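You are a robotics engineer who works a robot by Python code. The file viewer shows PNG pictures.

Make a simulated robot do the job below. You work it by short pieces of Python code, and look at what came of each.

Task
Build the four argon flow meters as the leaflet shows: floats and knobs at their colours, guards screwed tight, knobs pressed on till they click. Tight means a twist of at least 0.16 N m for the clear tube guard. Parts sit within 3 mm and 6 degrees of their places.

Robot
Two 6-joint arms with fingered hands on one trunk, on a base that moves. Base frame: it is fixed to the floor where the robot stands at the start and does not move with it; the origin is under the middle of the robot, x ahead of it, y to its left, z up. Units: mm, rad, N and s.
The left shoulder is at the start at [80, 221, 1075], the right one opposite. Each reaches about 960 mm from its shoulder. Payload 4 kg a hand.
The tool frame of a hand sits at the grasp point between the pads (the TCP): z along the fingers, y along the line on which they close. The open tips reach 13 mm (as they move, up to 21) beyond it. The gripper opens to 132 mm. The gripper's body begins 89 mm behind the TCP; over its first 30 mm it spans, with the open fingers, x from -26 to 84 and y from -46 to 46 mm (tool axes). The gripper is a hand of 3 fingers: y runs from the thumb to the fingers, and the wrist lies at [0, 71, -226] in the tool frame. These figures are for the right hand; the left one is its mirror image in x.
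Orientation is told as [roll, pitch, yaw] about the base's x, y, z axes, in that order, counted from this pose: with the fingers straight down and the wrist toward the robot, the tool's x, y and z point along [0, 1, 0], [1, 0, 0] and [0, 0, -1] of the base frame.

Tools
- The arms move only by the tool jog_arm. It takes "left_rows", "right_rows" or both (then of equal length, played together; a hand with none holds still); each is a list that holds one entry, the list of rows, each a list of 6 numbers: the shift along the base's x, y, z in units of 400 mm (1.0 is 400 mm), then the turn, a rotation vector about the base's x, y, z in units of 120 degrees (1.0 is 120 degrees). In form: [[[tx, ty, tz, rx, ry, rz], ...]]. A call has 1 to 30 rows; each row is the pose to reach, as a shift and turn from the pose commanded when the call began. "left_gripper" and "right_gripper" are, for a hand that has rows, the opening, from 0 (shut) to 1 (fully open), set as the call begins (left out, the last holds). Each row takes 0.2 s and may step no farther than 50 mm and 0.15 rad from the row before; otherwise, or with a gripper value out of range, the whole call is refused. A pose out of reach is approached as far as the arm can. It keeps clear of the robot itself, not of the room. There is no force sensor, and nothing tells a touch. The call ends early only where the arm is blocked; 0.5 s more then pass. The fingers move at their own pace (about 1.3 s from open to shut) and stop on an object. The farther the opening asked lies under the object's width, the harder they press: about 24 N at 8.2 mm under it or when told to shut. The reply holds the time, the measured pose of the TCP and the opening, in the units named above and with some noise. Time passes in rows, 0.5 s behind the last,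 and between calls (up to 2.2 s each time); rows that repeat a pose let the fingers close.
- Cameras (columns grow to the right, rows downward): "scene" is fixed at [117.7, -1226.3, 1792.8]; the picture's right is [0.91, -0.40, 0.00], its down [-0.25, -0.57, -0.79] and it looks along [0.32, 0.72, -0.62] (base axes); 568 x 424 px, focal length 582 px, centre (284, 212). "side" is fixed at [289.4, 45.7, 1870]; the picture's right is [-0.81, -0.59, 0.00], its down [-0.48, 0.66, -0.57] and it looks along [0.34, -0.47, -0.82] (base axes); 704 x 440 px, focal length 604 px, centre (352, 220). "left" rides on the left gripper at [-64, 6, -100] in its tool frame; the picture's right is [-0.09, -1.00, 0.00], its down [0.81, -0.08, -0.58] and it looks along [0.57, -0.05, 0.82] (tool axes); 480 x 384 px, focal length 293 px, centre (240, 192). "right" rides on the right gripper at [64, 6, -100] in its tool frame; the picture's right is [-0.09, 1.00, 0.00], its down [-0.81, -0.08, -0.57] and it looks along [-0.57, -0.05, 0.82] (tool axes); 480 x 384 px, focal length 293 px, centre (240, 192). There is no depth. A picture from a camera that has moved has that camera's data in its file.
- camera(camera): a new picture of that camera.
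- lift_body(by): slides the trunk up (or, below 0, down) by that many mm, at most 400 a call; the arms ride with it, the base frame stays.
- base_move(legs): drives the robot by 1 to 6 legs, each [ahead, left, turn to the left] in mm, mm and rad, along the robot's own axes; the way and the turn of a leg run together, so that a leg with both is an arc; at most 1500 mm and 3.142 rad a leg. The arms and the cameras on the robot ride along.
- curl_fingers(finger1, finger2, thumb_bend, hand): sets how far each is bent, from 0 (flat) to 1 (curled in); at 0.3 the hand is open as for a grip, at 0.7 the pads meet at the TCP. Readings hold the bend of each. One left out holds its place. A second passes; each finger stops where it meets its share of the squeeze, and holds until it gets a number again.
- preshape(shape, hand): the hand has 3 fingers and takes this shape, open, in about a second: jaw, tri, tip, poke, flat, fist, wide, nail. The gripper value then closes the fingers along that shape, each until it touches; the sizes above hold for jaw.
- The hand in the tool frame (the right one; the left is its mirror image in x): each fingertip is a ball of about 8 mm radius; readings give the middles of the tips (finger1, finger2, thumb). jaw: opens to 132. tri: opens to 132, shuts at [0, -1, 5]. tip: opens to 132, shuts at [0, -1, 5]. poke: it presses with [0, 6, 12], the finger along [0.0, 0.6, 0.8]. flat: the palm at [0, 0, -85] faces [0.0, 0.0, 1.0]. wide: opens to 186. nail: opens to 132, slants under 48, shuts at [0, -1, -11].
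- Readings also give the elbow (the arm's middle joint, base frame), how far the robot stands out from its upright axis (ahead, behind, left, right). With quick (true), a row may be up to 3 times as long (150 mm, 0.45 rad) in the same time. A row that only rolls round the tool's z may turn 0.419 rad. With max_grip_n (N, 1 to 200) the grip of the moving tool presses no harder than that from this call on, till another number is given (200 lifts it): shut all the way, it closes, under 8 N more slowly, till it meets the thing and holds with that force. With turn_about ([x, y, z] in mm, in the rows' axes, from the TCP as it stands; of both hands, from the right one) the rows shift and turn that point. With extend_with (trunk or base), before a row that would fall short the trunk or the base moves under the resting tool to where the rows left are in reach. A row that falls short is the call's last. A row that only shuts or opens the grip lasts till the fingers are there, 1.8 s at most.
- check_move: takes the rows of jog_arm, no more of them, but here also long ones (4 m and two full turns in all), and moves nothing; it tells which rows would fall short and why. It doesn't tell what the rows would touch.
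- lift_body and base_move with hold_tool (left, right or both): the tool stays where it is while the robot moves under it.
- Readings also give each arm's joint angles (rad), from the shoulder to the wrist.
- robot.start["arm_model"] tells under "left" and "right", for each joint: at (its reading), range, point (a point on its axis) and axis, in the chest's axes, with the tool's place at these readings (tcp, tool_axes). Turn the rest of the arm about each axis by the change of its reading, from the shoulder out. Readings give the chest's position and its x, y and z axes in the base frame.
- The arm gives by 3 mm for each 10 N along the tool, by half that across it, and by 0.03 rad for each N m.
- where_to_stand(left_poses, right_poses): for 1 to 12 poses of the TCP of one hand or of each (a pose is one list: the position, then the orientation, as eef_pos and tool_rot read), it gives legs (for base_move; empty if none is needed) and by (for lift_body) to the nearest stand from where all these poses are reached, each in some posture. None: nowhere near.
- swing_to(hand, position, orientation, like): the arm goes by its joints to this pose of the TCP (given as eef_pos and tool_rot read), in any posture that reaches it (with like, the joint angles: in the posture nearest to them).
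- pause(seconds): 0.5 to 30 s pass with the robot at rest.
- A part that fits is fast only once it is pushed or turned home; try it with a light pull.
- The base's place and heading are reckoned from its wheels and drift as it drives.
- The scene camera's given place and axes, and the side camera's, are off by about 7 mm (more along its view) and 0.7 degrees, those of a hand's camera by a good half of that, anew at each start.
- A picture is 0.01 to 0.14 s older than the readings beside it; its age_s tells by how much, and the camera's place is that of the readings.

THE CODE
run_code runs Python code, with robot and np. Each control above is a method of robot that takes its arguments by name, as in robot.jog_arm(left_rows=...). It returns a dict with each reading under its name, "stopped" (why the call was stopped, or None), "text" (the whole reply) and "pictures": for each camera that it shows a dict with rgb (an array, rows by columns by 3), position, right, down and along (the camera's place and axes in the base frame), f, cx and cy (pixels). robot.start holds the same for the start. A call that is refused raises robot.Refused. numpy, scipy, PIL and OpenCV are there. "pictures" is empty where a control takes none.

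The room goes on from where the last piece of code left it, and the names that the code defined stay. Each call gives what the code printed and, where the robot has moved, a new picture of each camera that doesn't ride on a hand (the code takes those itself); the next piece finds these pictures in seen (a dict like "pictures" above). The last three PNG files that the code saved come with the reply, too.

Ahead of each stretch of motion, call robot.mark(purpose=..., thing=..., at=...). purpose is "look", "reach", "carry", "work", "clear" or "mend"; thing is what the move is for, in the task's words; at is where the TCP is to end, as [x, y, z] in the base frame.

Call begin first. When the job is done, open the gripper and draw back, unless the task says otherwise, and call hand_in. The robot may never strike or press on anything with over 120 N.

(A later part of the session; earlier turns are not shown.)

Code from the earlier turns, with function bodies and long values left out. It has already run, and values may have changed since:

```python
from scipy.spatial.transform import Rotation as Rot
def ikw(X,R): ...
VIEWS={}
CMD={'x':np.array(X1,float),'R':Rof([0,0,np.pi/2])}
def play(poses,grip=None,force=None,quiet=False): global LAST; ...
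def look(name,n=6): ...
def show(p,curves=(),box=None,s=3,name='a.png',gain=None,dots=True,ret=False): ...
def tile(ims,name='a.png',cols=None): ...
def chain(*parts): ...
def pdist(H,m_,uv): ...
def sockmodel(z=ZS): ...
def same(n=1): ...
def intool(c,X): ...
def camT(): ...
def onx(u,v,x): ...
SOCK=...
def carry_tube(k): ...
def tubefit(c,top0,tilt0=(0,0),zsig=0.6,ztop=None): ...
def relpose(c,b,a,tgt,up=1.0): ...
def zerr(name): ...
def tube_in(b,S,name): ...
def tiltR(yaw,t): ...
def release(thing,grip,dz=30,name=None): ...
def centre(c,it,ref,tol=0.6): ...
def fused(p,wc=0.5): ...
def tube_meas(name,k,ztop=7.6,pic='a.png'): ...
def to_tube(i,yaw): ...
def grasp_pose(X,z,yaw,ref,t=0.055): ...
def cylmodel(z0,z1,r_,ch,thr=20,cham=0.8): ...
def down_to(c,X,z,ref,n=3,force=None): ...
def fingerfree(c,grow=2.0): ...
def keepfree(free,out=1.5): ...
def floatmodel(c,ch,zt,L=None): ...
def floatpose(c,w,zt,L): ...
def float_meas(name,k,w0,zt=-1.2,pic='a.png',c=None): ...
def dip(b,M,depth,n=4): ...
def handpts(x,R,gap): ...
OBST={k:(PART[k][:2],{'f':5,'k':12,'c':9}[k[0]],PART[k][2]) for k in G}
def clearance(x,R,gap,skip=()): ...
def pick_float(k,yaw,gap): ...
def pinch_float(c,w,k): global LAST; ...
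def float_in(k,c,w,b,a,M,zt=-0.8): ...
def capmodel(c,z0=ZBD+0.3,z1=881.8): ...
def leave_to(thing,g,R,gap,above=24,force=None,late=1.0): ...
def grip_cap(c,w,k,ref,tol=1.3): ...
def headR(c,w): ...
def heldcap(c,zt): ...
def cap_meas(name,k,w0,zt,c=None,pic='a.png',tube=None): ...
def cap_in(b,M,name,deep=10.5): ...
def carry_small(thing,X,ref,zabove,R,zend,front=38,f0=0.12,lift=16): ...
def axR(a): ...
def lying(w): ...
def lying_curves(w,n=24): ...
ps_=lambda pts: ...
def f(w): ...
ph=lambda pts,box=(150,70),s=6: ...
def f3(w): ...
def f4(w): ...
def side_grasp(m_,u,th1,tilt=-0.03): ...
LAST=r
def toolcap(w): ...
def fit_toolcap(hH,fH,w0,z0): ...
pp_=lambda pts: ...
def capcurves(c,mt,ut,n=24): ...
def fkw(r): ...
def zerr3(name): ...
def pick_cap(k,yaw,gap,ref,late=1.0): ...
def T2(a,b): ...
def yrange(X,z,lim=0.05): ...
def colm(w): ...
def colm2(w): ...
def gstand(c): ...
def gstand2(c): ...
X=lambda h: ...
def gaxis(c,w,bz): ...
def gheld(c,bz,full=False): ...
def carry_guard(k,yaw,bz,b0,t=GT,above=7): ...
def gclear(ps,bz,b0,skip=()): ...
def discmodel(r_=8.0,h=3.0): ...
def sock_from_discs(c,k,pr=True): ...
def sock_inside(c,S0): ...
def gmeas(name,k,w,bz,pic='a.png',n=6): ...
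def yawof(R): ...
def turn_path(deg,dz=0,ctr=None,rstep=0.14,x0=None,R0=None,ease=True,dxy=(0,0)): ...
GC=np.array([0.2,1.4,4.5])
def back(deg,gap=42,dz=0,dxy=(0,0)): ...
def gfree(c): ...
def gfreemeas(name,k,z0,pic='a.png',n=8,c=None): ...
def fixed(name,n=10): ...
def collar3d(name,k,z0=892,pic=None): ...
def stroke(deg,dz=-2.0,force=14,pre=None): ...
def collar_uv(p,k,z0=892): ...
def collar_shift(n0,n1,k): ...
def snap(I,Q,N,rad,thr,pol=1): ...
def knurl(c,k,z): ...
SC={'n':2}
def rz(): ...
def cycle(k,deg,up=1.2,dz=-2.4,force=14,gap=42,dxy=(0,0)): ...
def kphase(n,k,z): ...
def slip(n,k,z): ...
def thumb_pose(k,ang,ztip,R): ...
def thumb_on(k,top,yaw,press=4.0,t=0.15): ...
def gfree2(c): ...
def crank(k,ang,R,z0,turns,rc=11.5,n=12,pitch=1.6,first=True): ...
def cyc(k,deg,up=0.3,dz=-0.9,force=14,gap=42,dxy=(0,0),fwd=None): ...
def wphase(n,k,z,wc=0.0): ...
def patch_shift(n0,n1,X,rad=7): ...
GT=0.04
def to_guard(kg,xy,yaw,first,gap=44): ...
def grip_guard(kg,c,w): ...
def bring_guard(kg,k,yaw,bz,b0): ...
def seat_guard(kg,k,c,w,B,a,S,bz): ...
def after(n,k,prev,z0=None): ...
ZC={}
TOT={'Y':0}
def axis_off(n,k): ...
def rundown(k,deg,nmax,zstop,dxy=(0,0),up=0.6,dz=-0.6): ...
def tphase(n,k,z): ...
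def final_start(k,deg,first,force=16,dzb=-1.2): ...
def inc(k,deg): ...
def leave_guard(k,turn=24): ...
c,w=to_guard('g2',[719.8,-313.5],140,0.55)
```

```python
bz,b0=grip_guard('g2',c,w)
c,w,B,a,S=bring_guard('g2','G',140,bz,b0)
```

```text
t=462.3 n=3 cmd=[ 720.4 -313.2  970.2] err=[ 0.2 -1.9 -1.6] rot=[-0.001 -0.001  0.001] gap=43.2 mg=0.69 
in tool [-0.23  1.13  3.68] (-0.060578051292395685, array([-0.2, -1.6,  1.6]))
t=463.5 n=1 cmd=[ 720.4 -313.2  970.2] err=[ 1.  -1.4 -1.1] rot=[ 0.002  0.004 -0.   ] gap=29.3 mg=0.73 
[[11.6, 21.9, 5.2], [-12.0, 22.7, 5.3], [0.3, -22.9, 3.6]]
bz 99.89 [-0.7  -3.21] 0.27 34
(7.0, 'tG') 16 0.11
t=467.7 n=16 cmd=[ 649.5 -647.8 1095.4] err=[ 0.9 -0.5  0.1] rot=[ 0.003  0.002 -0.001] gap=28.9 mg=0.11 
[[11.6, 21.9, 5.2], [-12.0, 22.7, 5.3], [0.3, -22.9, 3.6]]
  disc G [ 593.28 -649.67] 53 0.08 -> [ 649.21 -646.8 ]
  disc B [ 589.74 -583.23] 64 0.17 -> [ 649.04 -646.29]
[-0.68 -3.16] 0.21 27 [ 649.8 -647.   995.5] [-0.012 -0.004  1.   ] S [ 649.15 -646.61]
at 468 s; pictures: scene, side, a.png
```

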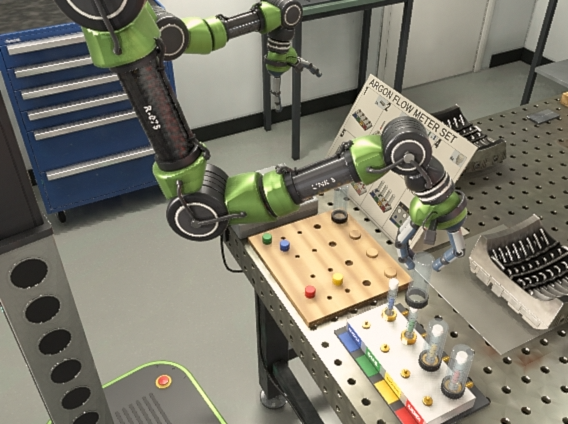

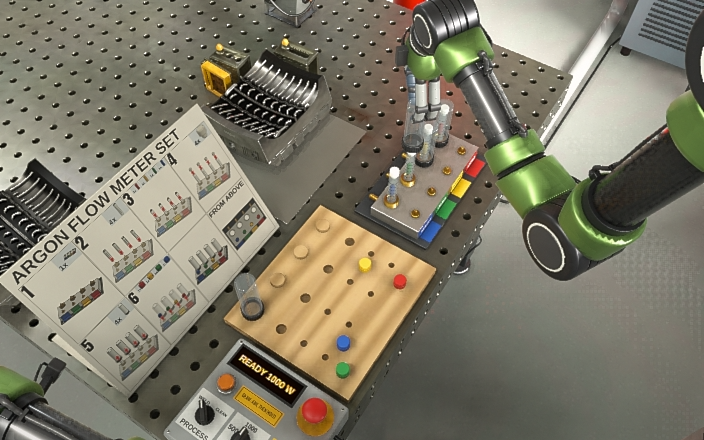

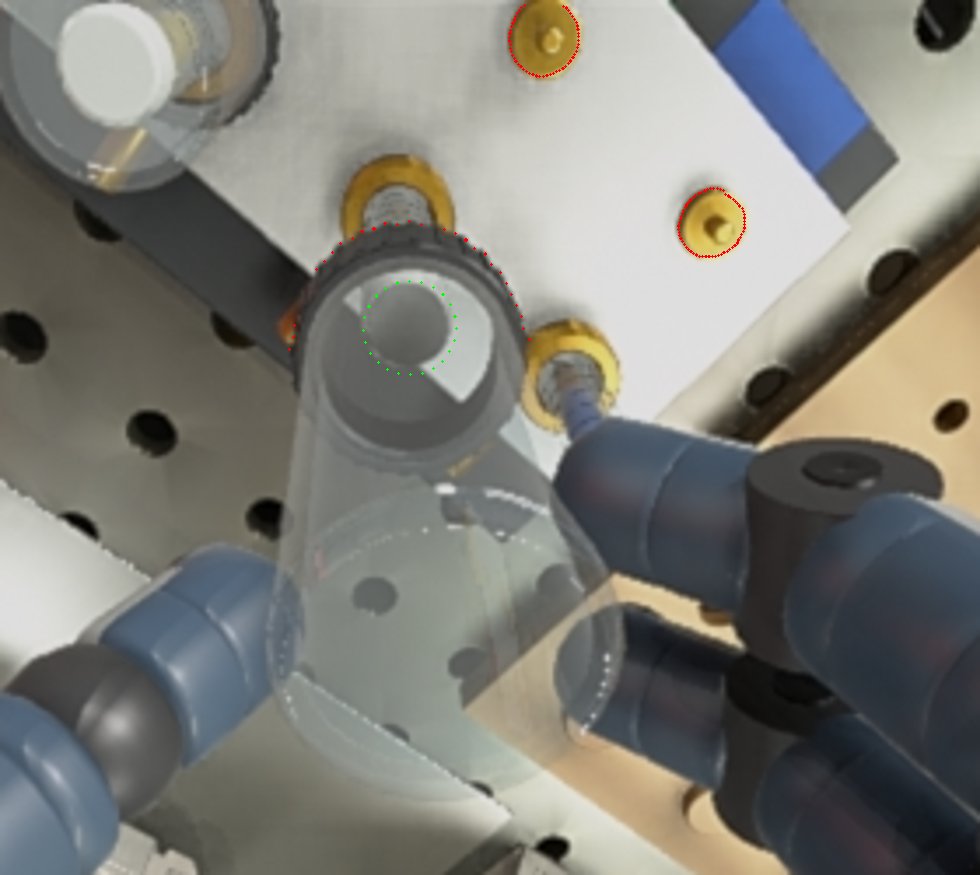

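```python
ok=seat_guard('g2','G',c,w,B,a,S,bz)
print([min(clearance(a_,b_,gp,['tG']) for a_,b_ in turn_path(-97,-1,rstep=0.05)) for gp in(30,40)],min(ikw(*p_)[1] for p_ in turn_path(-97,0)))
```

```text
t=469.2 n=5 cmd=[ 649.7 -647.1 1001.4] err=[-0.7 -0.5 -0.8] rot=[-0.003 -0.001 -0.002] gap=28.9 mg=0.12 
g2_4 w [-0.58 -3.17] 0.23 34 B [ 648.42 -646.88  901.5 ] a [-0.006  0.003  1.   ] S [ 649.35 -646.66] B-S [-0.92 -0.22]
t=470.4 n=4 cmd=[ 650.6 -646.9  994.9] err=[ 0.1 -0.1 -2.5] rot=[-0.002 -0.002 -0.002] gap=28.9 mg=0.16 
3.5 in (-0.3440872130314953, array([ 0.2, -2.5,  1.3]))
t=471.1 n=2 cmd=[ 650.6 -646.9  990.6] err=[-0.4 -1.6  2. ] rot=[-0.002 -0.005 -0.002] gap=28.7 mg=0.17 
(2.732012363824803, array([2.3, 2. , 3.9])) [[11.6, 21.9, 5.2], [-11.9, 21.6, 5.6], [0.3, -22.9, 3.6]]
g2_6 w [-1.13 -2.76] 0.25 34 B [ 649.55 -646.36  891.77] a [-0.009 -0.003  1.   ] S [ 649.21 -646.75] B-S [0.35 0.39]
collar (array([ 648.91, -648.02,  894.73]), [29, 29])
[(4.5, 'tY'), (1.0, 'tY')] 0.10198756997876335
at 471 s; pictures: scene, side, b.png, a.png
```

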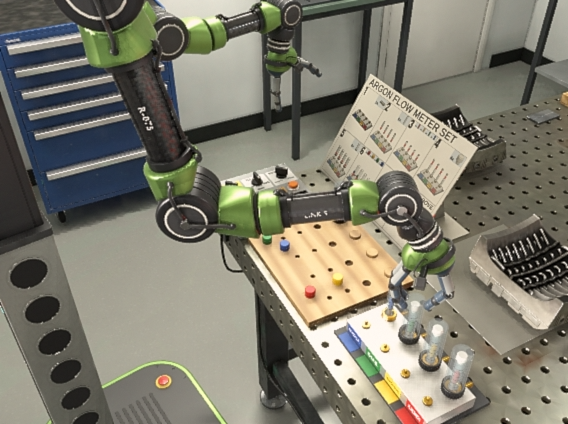

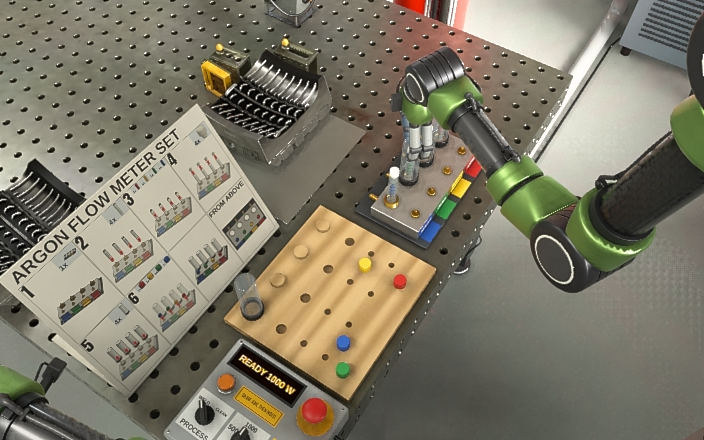

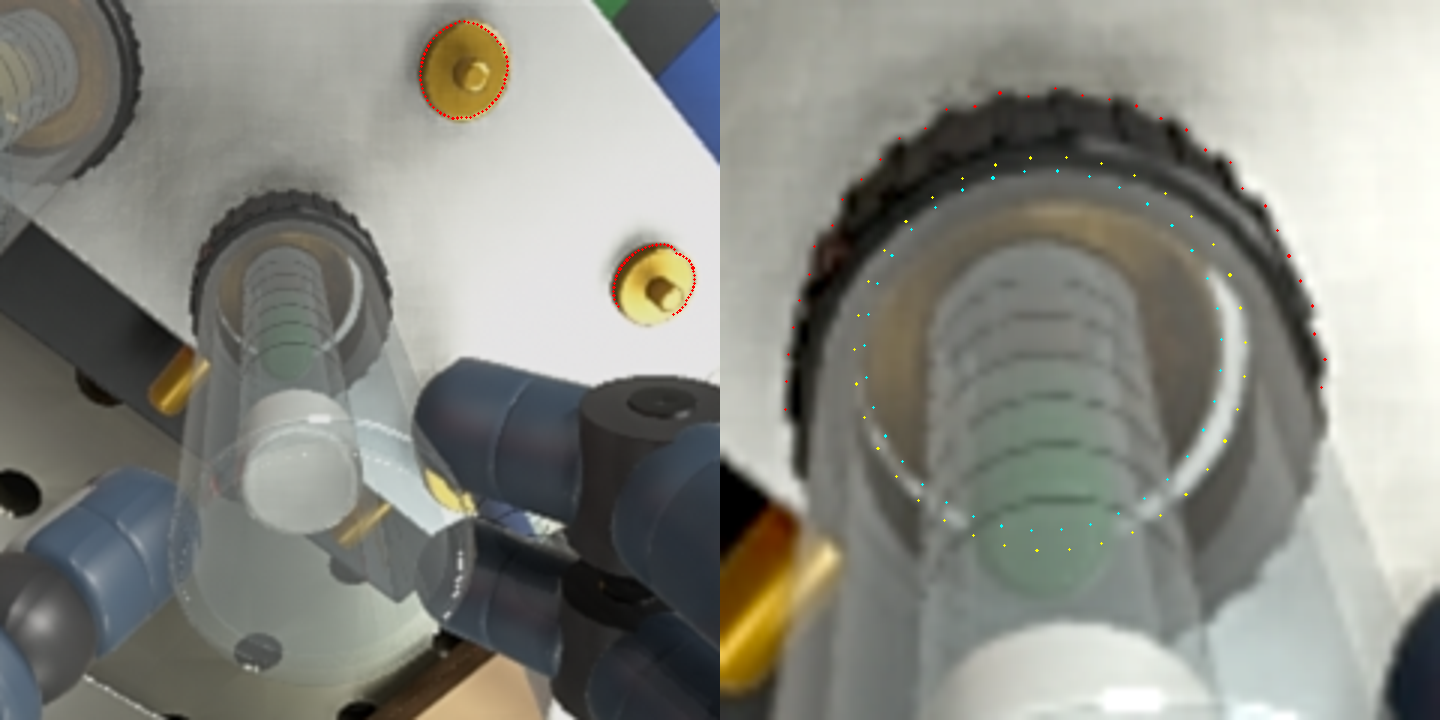

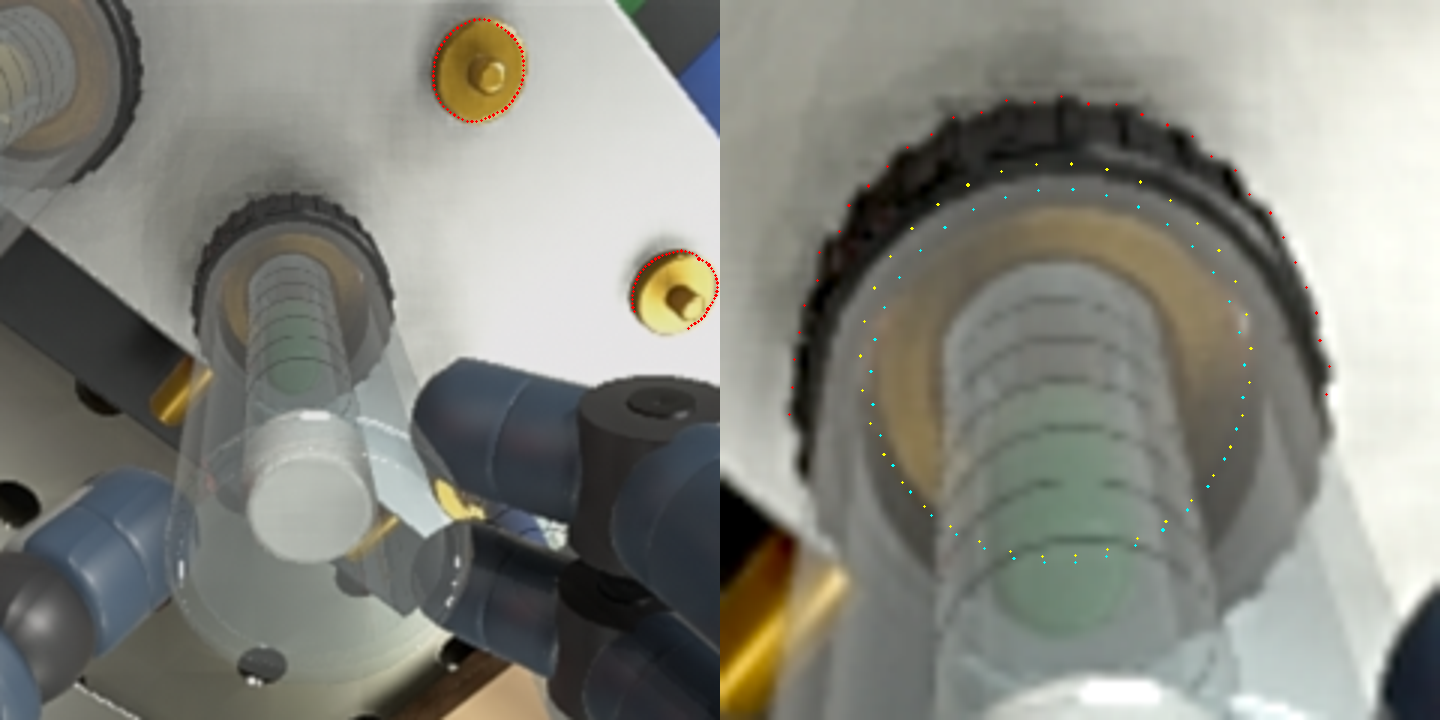

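```python
print(ikw(CMD['x'],CMD['R'])[0].round(3),LAST['right_joint angles'] if 'right_joint angles' in LAST else [k for k in LAST.keys()])
print([l for l in LAST['text'].split('\n') if 'allow' in l])
print([(n_,VIEWS[n_]['r'].get('right_joint angles'),ikw(*VIEWS[n_]['cmd'])[0].round(3)) for n_ in('Y9c','Y9o')])
def rows_of(poses): return [[float(v) for v in np.r_[(x-CMD['x'])/400,Rot.from_matrix(R@CMD['R'].T).as_rotvec()/np.radians(120)]] for x,R in poses]
for d in(-101,4,5):
    ps=turn_path(d,0,rstep=0.147);print(d,round(min(ikw(*p_)[1] for p_ in ps),3),robot.check_move(right_rows=[rows_of(ps)])['text'][:300])
```

```text
[ 0.626  0.092  0.     1.614 -0.196 -1.082 -2.83 ] [0.63, 0.086, 0.0, 1.632, -0.195, -1.084, -2.834]
["right joints allow a turn about the tool's z of: [1.745, 0.0]"]
[('Y9c', [0.681, 0.436, 0.0, 1.14, -0.588, -1.899, -1.117], array([ 0.677,  0.446,  0.   ,  1.118, -0.584, -1.898, -1.11 ])), ('Y9o', [0.757, 0.175, 0.0, 1.517, -0.161, -1.047, -2.873], array([ 0.751,  0.18 ,  0.   ,  1.504, -0.168, -1.042, -2.864]))]
-101 0.069 every row is in reach
right fingertips at the last pose, as now bent (base frame): [[658.0, -624.0, 987.0], [672.0, -643.0, 986.0], [630.0, -662.0, 985.0]]
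4 0.084 every row is in reach
right fingertips at the last pose, as now bent (base frame): [[626.0, -644.0, 987.0], [641.0, -625.0, 986.0], [669.0, -660.0, 985.0]]
5 0.061 every row is in reach
right fingertips at the last pose, as now bent (base frame): [[626.0, -644.0, 987.0], [640.0, -625.0, 986.0], [669.0, -660.0, 985.0]]
at 471 s; pictures: scene, side
```

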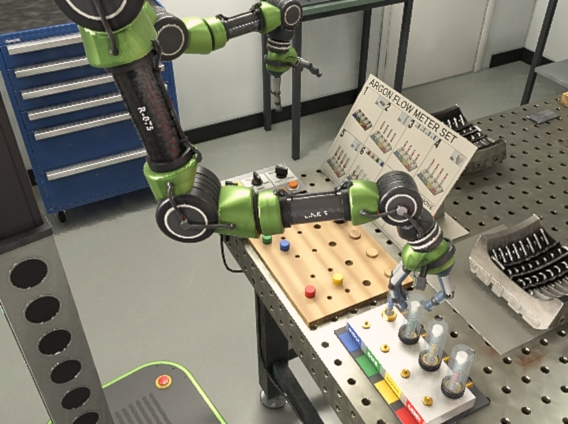

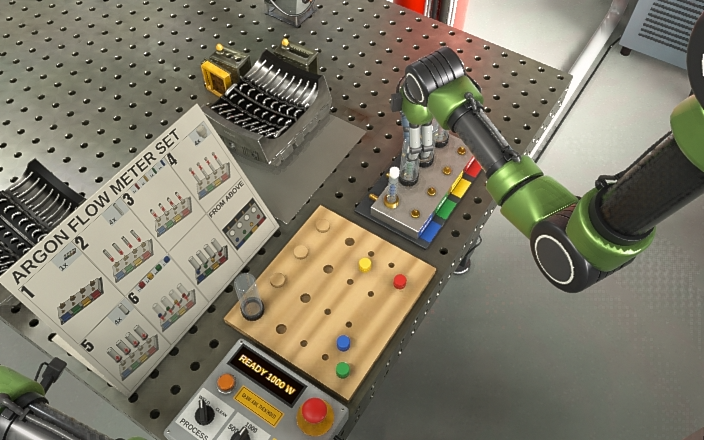

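```python
TOT['G']=0;SC['n']=1;ZC['G']=894.7
robot.mark(purpose='work',thing='clear tube guard',at=CMD['x'].tolist())
r=play(turn_path(-100,-0.5,rstep=0.147));TOT['G']+=100;after('G1c','G','G0');o1=axis_off('G1c','G');o0=axis_off('g2_6','G');print(o0,o1)
d=np.clip(0.35*(o0[0]+o1[0]),-1,1)
n,z1,sh,sl,q=cyc('G',104,up=2.0,dz=-1.3,gap=40,force=12,dxy=d);TOT['G']+=104
print([axis_off(n_,'G') for n_ in('G2o','G2c')])
tile([show(VIEWS[n+'o'],box=(100,20,340,250),s=3.5,ret=True),show(VIEWS[n+'c'],box=(100,20,340,250),s=3.5,ret=True)],'a.png')
```

```text
t=474.1 n=13 cmd=[ 648.2 -647.3  990.1] err=[ 0.2 -0.   2. ] rot=[0.001 0.003 0.004] gap=29.0 mg=0.08 
G1c t=474.1 yaw 40 z 990.1 collar [ 648.81 -647.99  894.3 ] shift [-0.09 -0.02 -0.44] wph (0.5, 111) rz [0.0015 0.0043 0.0035] err [ 0.2 -0.   2. ] [ 20.  22. -23.]
(array([-0.47, -0.99]), array([-0.33,  0.95,  6.82])) (array([-0.03, -1.31]), array([-0.38,  0.74,  6.36]))
G2c t=482.1 yaw 40 z 990.8 collar [ 648.86 -647.84  893.69] shift [-0.1   0.18 -0.44] wph (4.8, 144) rz [0.0003 0.0022 0.0011] err [-0.9 -1.  -1.6] [ 22.  22. -22.]
[(array([-0.15,  0.58]), array([-0.13,  1.56,  5.82])), (array([-0.47, -0.62]), array([-0.12,  1.6 ,  4.26]))]
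at 482 s; pictures: scene, side, a.png
```

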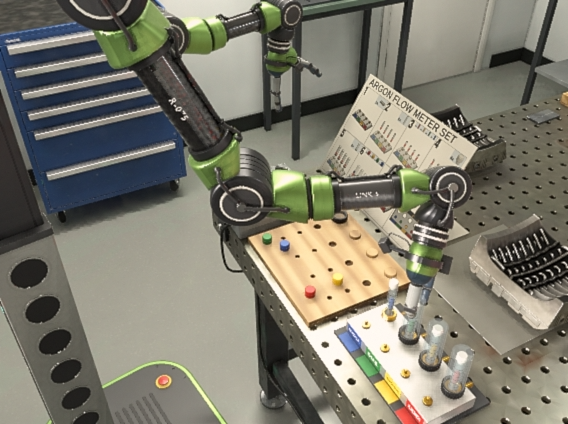

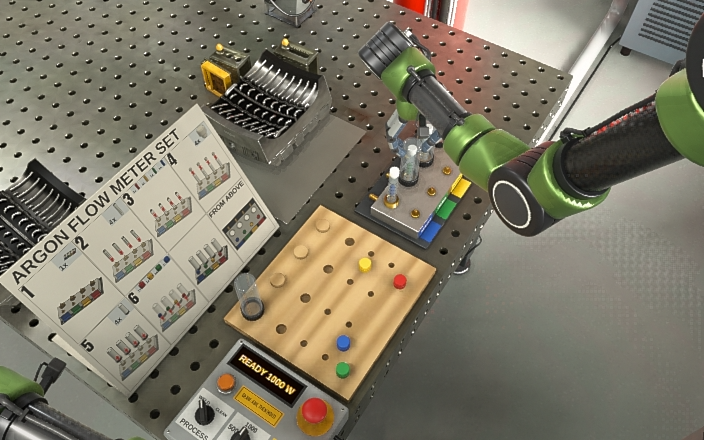

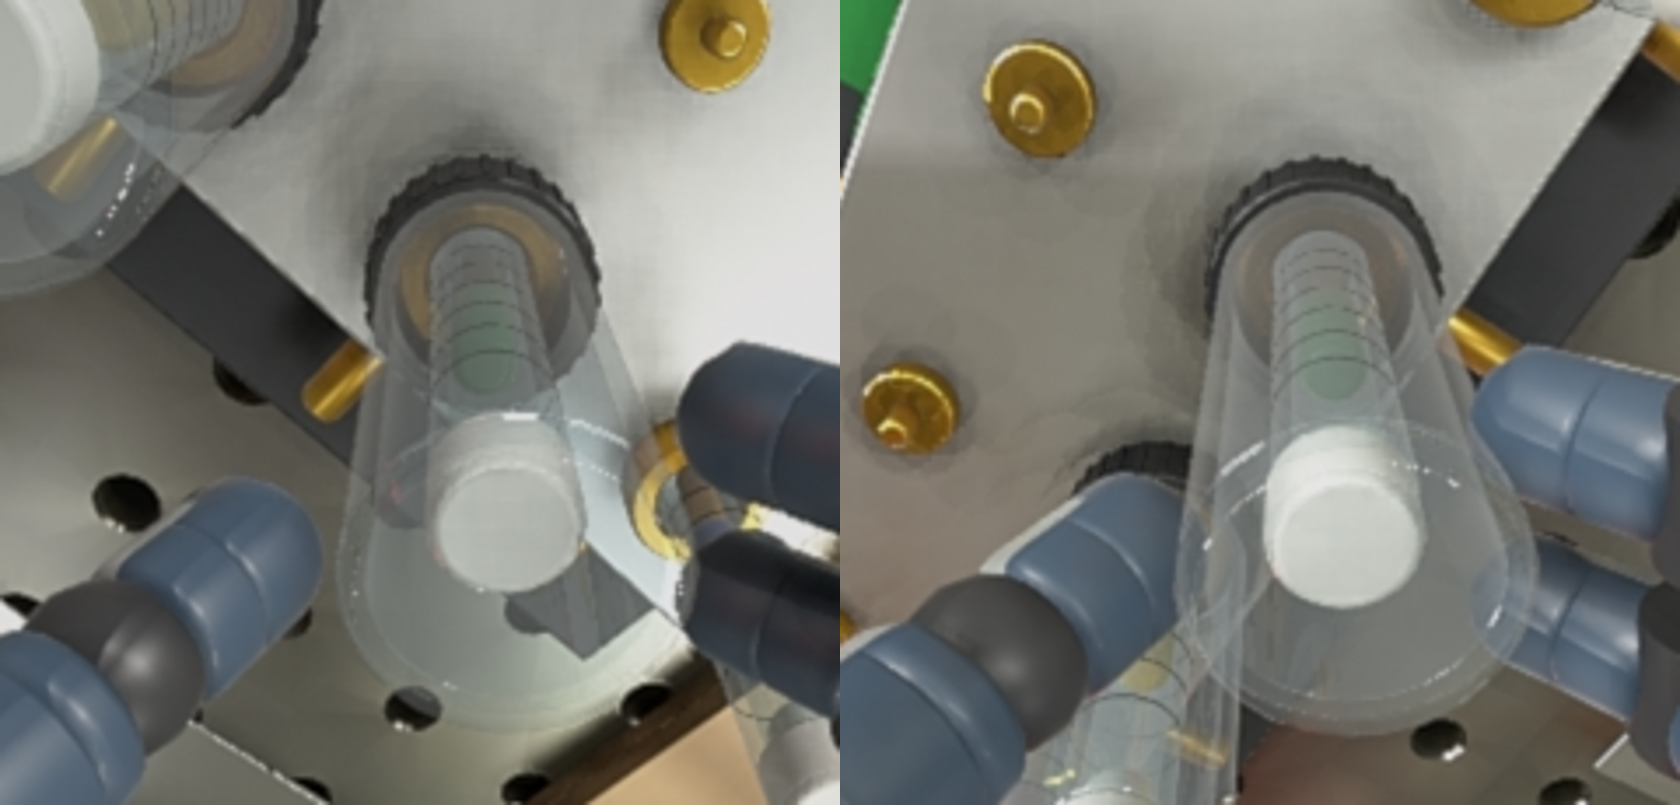

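```python
n=rundown('G',104,8,888.85,up=0.6,dz=-0.6)
tile([show(VIEWS[n+'o'],box=(100,20,340,250),s=3.5,ret=True),show(VIEWS[n+'c'],box=(100,20,340,250),s=3.5,ret=True)],'a.png')
```

```text
G3c t=490.5 yaw 40 z 990.8 collar [ 648.83 -647.85  893.33] shift [-0.04  0.01 -0.47] wph (3.3, 127) rz [-0.0024 -0.0009 -0.0029] err [ 1.1 -1.1  0.8] [ 22.  22. -23.]
G4c t=498.4 yaw 40 z 990.8 collar [ 648.93 -647.9   892.62] shift [ 0.16  0.   -0.69] wph (6.1, 133) rz [-0.0026 -0.0028 -0.0021] err [ 0.1 -1.5 -1.2] [ 22.  22. -23.]
G5c t=506.3 yaw 40 z 990.8 collar [ 648.93 -647.87  892.22] shift [ 0.1  -0.04 -0.54] wph (5.9, 123) rz [-0.0019  0.0001 -0.    ] err [ 0.7 -1.  -1. ] [ 23.  22. -23.]
G6c t=514.8 yaw 40 z 990.8 collar [ 648.98 -647.65  891.44] shift [ 0.02  0.31 -0.67] wph (5.8, 120) rz [0.0031 0.0022 0.0027] err [-1.3 -1.  -1.5] [ 22.  21. -22.]
G7c t=523.0 yaw 40 z 990.8 collar [ 649.02 -647.66  890.9 ] shift [ 0.04 -0.04 -0.47] wph (9.1, 152) rz [0.0024 0.0011 0.0029] err [-0.1 -1.2 -0.9] [ 22.  22. -23.]
G8c t=530.9 yaw 40 z 990.8 collar [ 648.97 -647.65  890.42] shift [-0.03  0.01 -0.43] wph (8.2, 155) rz [0.0004 0.0003 0.0008] err [-0.4 -0.2 -1. ] [ 23.  22. -22.]
G9c t=539.3 yaw 40 z 990.8 collar [ 649.05 -647.71  889.58] shift [ 0.2  -0.2  -0.97] wph (8.8, 125) rz [0.0001 0.0002 0.0004] err [-0.1 -0.2 -1. ] [ 22.  22. -23.]
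G10c t=547.9 yaw 40 z 990.8 collar [ 649.06 -647.81  889.15] shift [-0.05 -0.03 -0.41] wph (7.3, 129) rz [-0.0016 -0.002  -0.0005] err [ 0.4 -0.9 -0.7] [ 23.  22. -23.]
total 1036
at 548 s; pictures: scene, side, a.png
```

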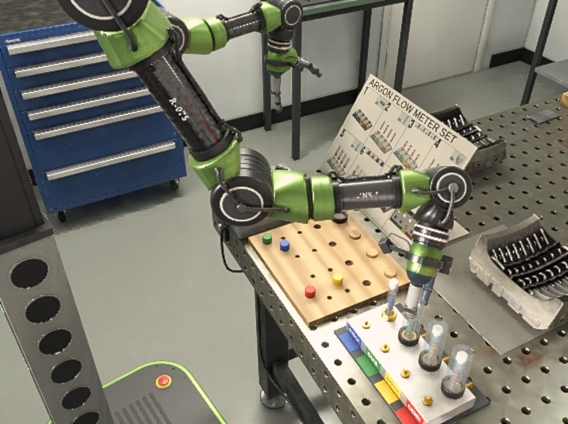

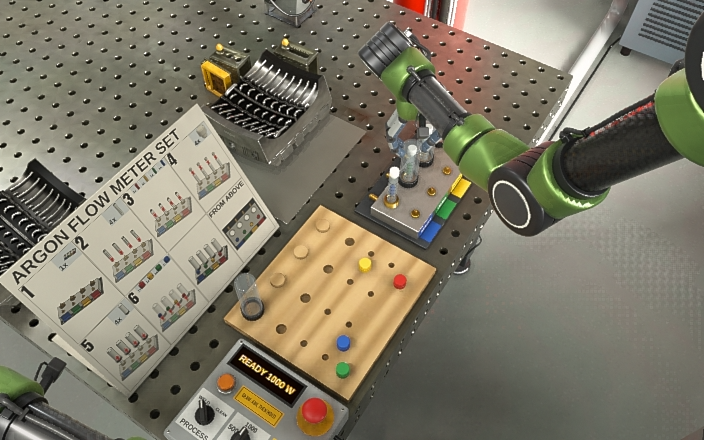

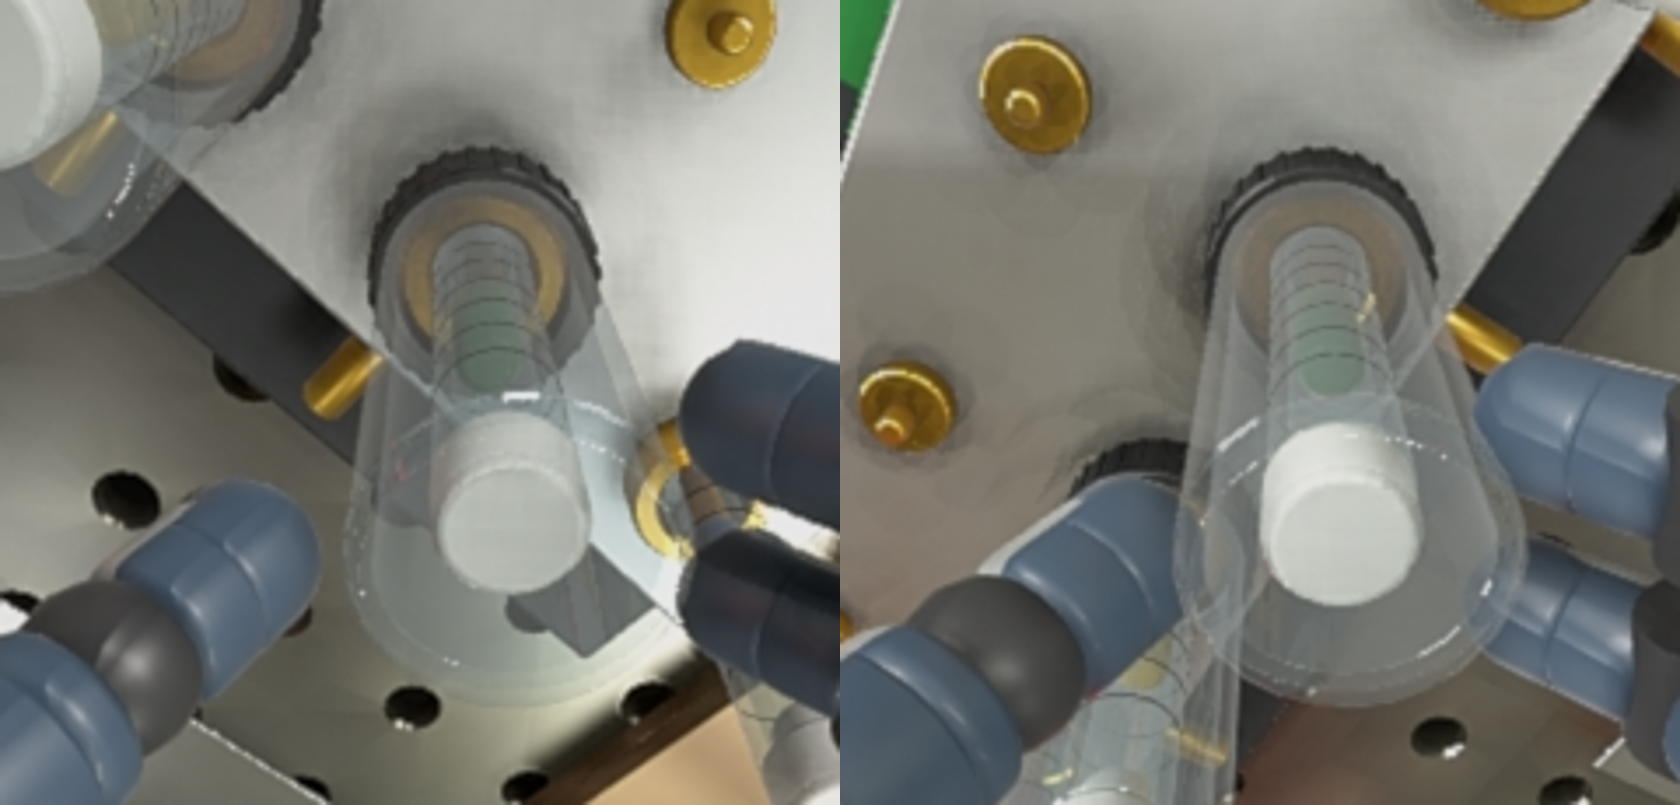

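```python
def finish(k,deg,first,nmax=5):
    final_start(k,deg,first)
    for i in range(nmax):
        d,q=inc(k,10)
        if (d>3 and q.mean()>0.009) or q.mean()>0.0135 or SC['lag']>12: break
    tile([show(VIEWS[SC['last']],box=(100,20,340,250),s=3.5,ret=True)],'a.png')
finish('G',104,48)
```

```text
G11c t=554.7 yaw 96 z 989.7 collar [ 649.01 -647.88  889.01] shift [ 0.01 -0.06 -0.21] wph (1.8, 111) rz [0.004  0.004  0.0032] err [ 1.3 -0.1 -0.4] [ 22.  21. -24.]
tphase 6.5 8.4
G11i1 t=556.2 yaw 86 z 989.7 collar [ 649.05 -647.8   888.88] shift [-0.    0.03 -0.13] wph (6.3, 106) rz [0.0094 0.0114 0.0111] err [ 1.1  0.1 -0.2] [ 21.  21. -24.]
   total 1094 lag step 1.4 sum 1.4
G11i2 t=557.1 yaw 76 z 989.6 collar [ 649.06 -647.76  888.9 ] shift [0.03 0.05 0.03] wph (10.3, 125) rz [0.0093 0.0109 0.0099] err [-0.3  0.8 -0.7] [ 21.  21. -24.]
   total 1104 lag step 1.1 sum 2.5
G11i3 t=558.0 yaw 66 z 989.6 collar [ 648.99 -647.74  888.93] shift [-0.17  0.07  0.11] wph (9.1, 135) rz [0.0091 0.0106 0.0098] err [-2.7 -0.3  0.2] [ 21.  23. -24.]
   total 1114 lag step 8.8 sum 11.3
at 558 s; pictures: scene, side, a.png
```

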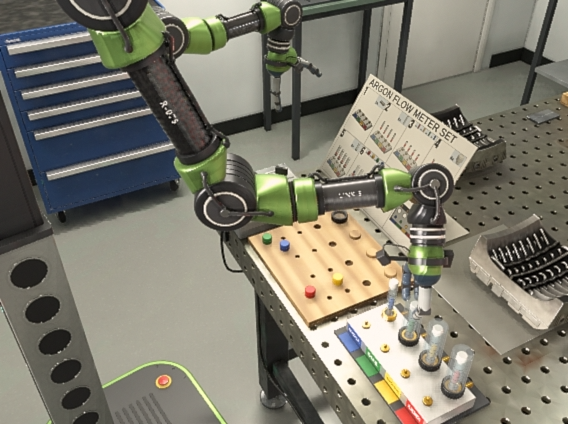

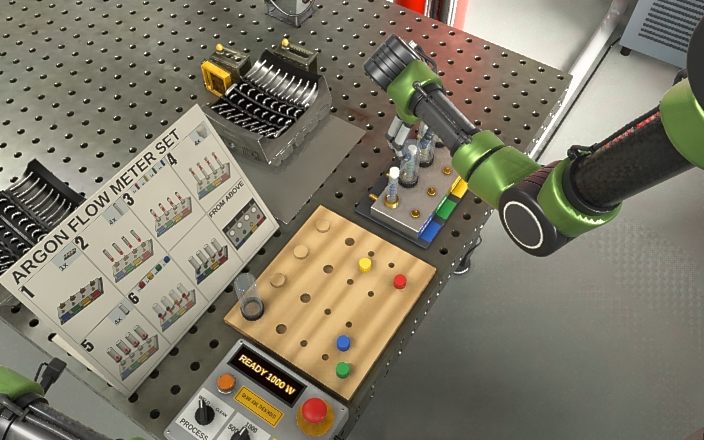

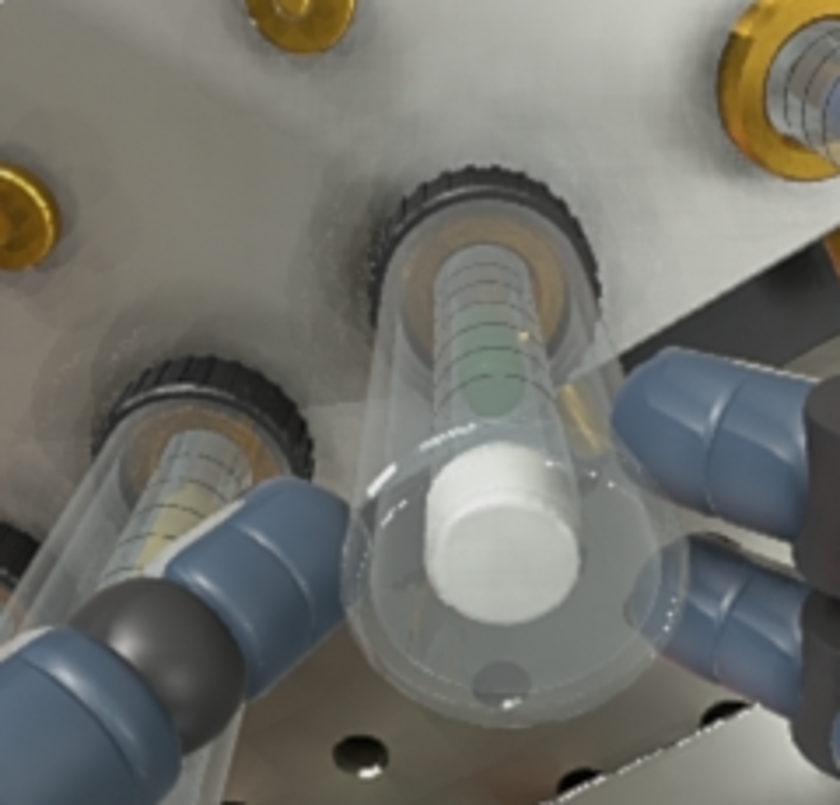

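```python
leave_guard('G')
for y in(148,149,150,151,152): print(y,[round(ikw(np.r_[SOCK['B'][:2],z]-tiltR(y,GT)@GC,tiltR(y,GT))[1],3) for z in(986,1092)],[round(ikw(np.r_[716.5,-240,z],tiltR(y,GT))[1],3) for z in(970,1030)])
print([(y,round(ikw(np.r_[SOCK['B'][:2],986.5]-tiltR(y,GT)@GC,tiltR(y,GT))[1],3)) for y in(48,50,52,54)])
c,w=to_guard('g1',[716.5,-239.7],149,0.55)
```

```text
t=561.0 n=5 cmd=[ 649.3 -648.5 1014.6] err=[0.5 0.9 0.4] rot=[-0.003  0.001 -0.   ] gap=39.9 mg=0.32 
rz [-0.0014 -0.0004  0.0011] wph (9.1, 135) (10.1, 171) (array([ 649.  , -647.74,  888.9 ]), [29, 29])
148 [np.float64(0.154), np.float64(0.099)] [np.float64(0.751), np.float64(0.603)]
149 [np.float64(0.132), np.float64(0.081)] [np.float64(0.761), np.float64(0.612)]
150 [np.float64(0.109), np.float64(0.063)] [np.float64(0.77), np.float64(0.621)]
151 [np.float64(0.087), np.float64(0.044)] [np.float64(0.779), np.float64(0.629)]
152 [np.float64(0.064), np.float64(0.026)] [np.float64(0.788), np.float64(0.638)]
[(48, np.float64(0.053)), (50, np.float64(0.071)), (52, np.float64(0.088)), (54, np.float64(0.106))]
15 clear (6.9, 'tG') margin 0.5
t=565.3 n=15 cmd=[ 717.8 -240.5  997. ] err=[ 1.1 -1.8 -0.2] rot=[ 0.     0.006 -0.001] gap=43.4 mg=0.50 
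[ 715.79 -238.42  105.4    18.32] 0.17 48 (1.454900404142677, array([ 2.1, -0.2,  2.5]))
at 565 s; pictures: scene, side, a.png
```

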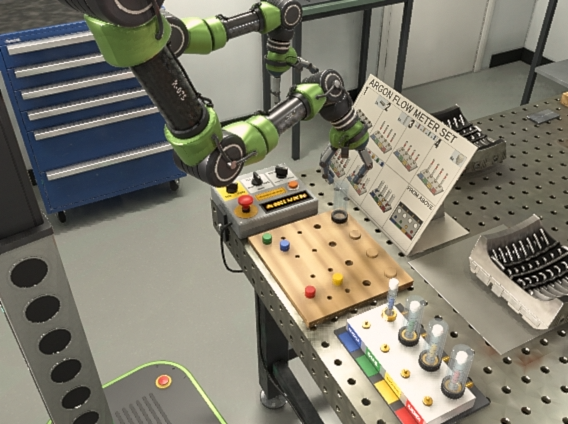

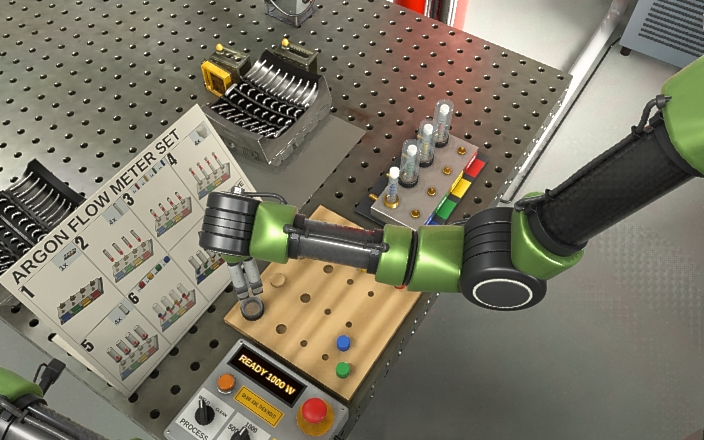

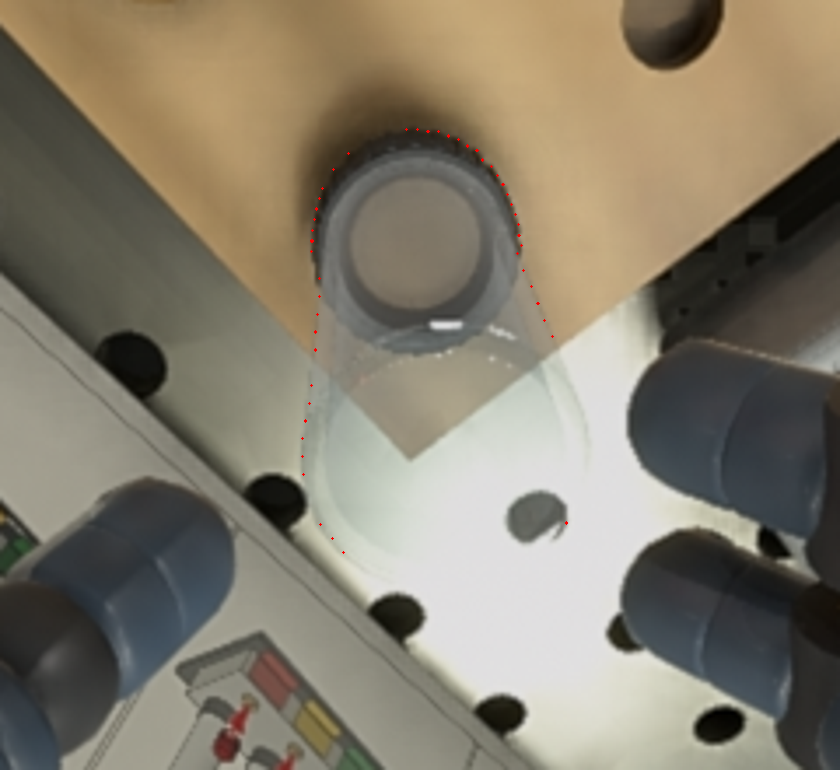

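```python
bz,b0=grip_guard('g1',c,w)
c,w,B,a,S=bring_guard('g1','B',148,bz,b0)
```

```text
t=566.4 n=3 cmd=[ 717.2 -237.9  969.8] err=[ 1.3 -0.4  0.3] rot=[ 0.     0.006 -0.001] gap=43.4 mg=0.72 
in tool [2.27 0.95 4.04] (1.336090095765068, array([0.9, 0.3, 2.8]))
t=567.2 n=1 cmd=[ 716.4 -240.1  969.8] err=[ 0.3 -0.2  0.5] rot=[ 0.002  0.005 -0.001] gap=43.4 mg=0.76 
t=568.5 n=1 cmd=[ 716.4 -240.1  969.8] err=[ 1.4 -1.2  0. ] rot=[ 0.     0.006 -0.001] gap=30.5 mg=0.76 
[[11.9, 23.1, 4.7], [-12.1, 22.6, 5.5], [-0.4, -22.3, 3.2]]
bz 100.26 [-0.85 -3.14] 0.19 25
(7.0, 'tB') 17 0.1
t=572.9 n=17 cmd=[ 646.2 -582.4 1095.8] err=[-0.7 -2.3  1.4] rot=[-0.001  0.002 -0.002] gap=30.6 mg=0.10 
[[11.9, 23.1, 4.7], [-12.1, 22.6, 5.5], [-0.4, -22.3, 3.2]]
  disc B [ 589.73 -583.26] 64 0.12 -> [ 645.66 -580.4 ]
[-0.78 -3.02] 0.31 32 [ 645.5 -582.2  996.1] [-0.01  -0.005  1.   ] S [ 645.66 -580.4 ]
at 573 s; pictures: scene, side, a.png
```

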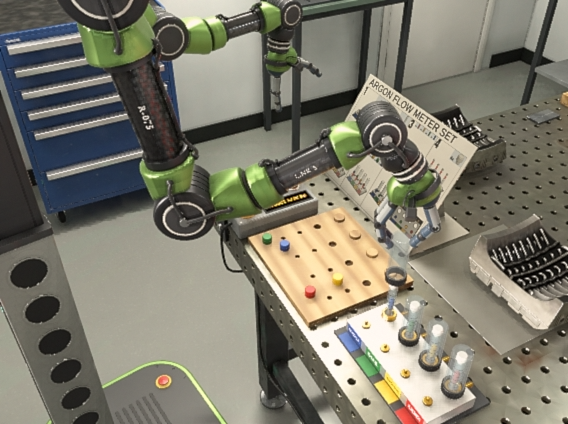

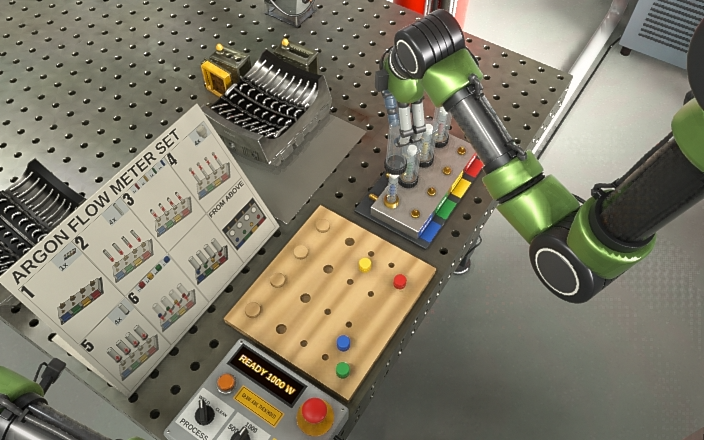

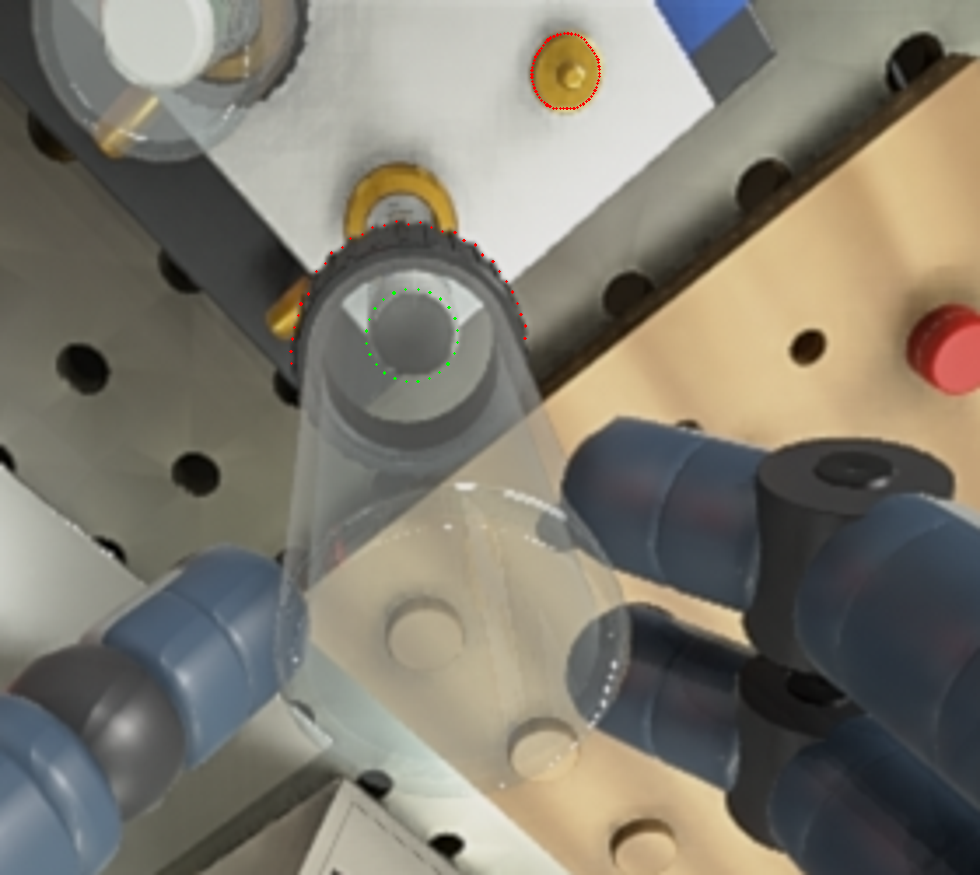

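```python
ok=seat_guard('g1','B',c,w,B,a,S,bz)
print([min(clearance(a_,b_,gp,['tB']) for a_,b_ in turn_path(-99,-1,rstep=0.05)) for gp in(30,40)])
for d in(-99,3):
    ps=turn_path(d,0,rstep=0.147);print(d,round(min(ikw(*p_)[1] for p_ in ps),3),robot.check_move(right_rows=[rows_of(ps)])['text'][:30])
```

```text
t=574.4 n=5 cmd=[ 647.  -580.3 1001.2] err=[-0.7  1.   0.8] rot=[-0.004  0.002 -0.002] gap=30.6 mg=0.10 
g1_4 w [-0.84 -3.01] 0.24 35 B [ 645.29 -579.39  901.41] a [-0.003  0.     1.   ] S [ 645.13 -581.14] B-S [0.16 1.75]
t=575.6 n=4 cmd=[ 646.9 -582.1  994.8] err=[-1.3  0.9 -0.7] rot=[-0.004  0.002 -0.002] gap=30.6 mg=0.15 
3.5 in (0.31065277134587177, array([ 0.4, -0.7,  1.2]))
t=576.3 n=2 cmd=[ 646.9 -582.1  990.5] err=[0.4 1.3 2.2] rot=[-0.006 -0.003 -0.002] gap=30.4 mg=0.15 
(3.113402298922589, array([2.1, 2.2, 5. ])) [[11.5, 21.4, 4.8], [-11.9, 21.7, 4.4], [0.3, -22.9, 4.6]]
g1_6 w [-1.82 -2.47] 0.25 35 B [ 646.13 -580.28  891.28] a [-0.008 -0.009  1.   ] S [ 646.12 -580.97] B-S [0.01 0.69]
collar (array([ 645.65, -581.88,  895.05]), [28, 27])
[(3.2, 'tG'), (-0.2, 'tG')]
-99 0.063 every row is in reach
right fi
3 0.087 every row is in reach
right fi
at 576 s; pictures: scene, side, b.png, a.png
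```

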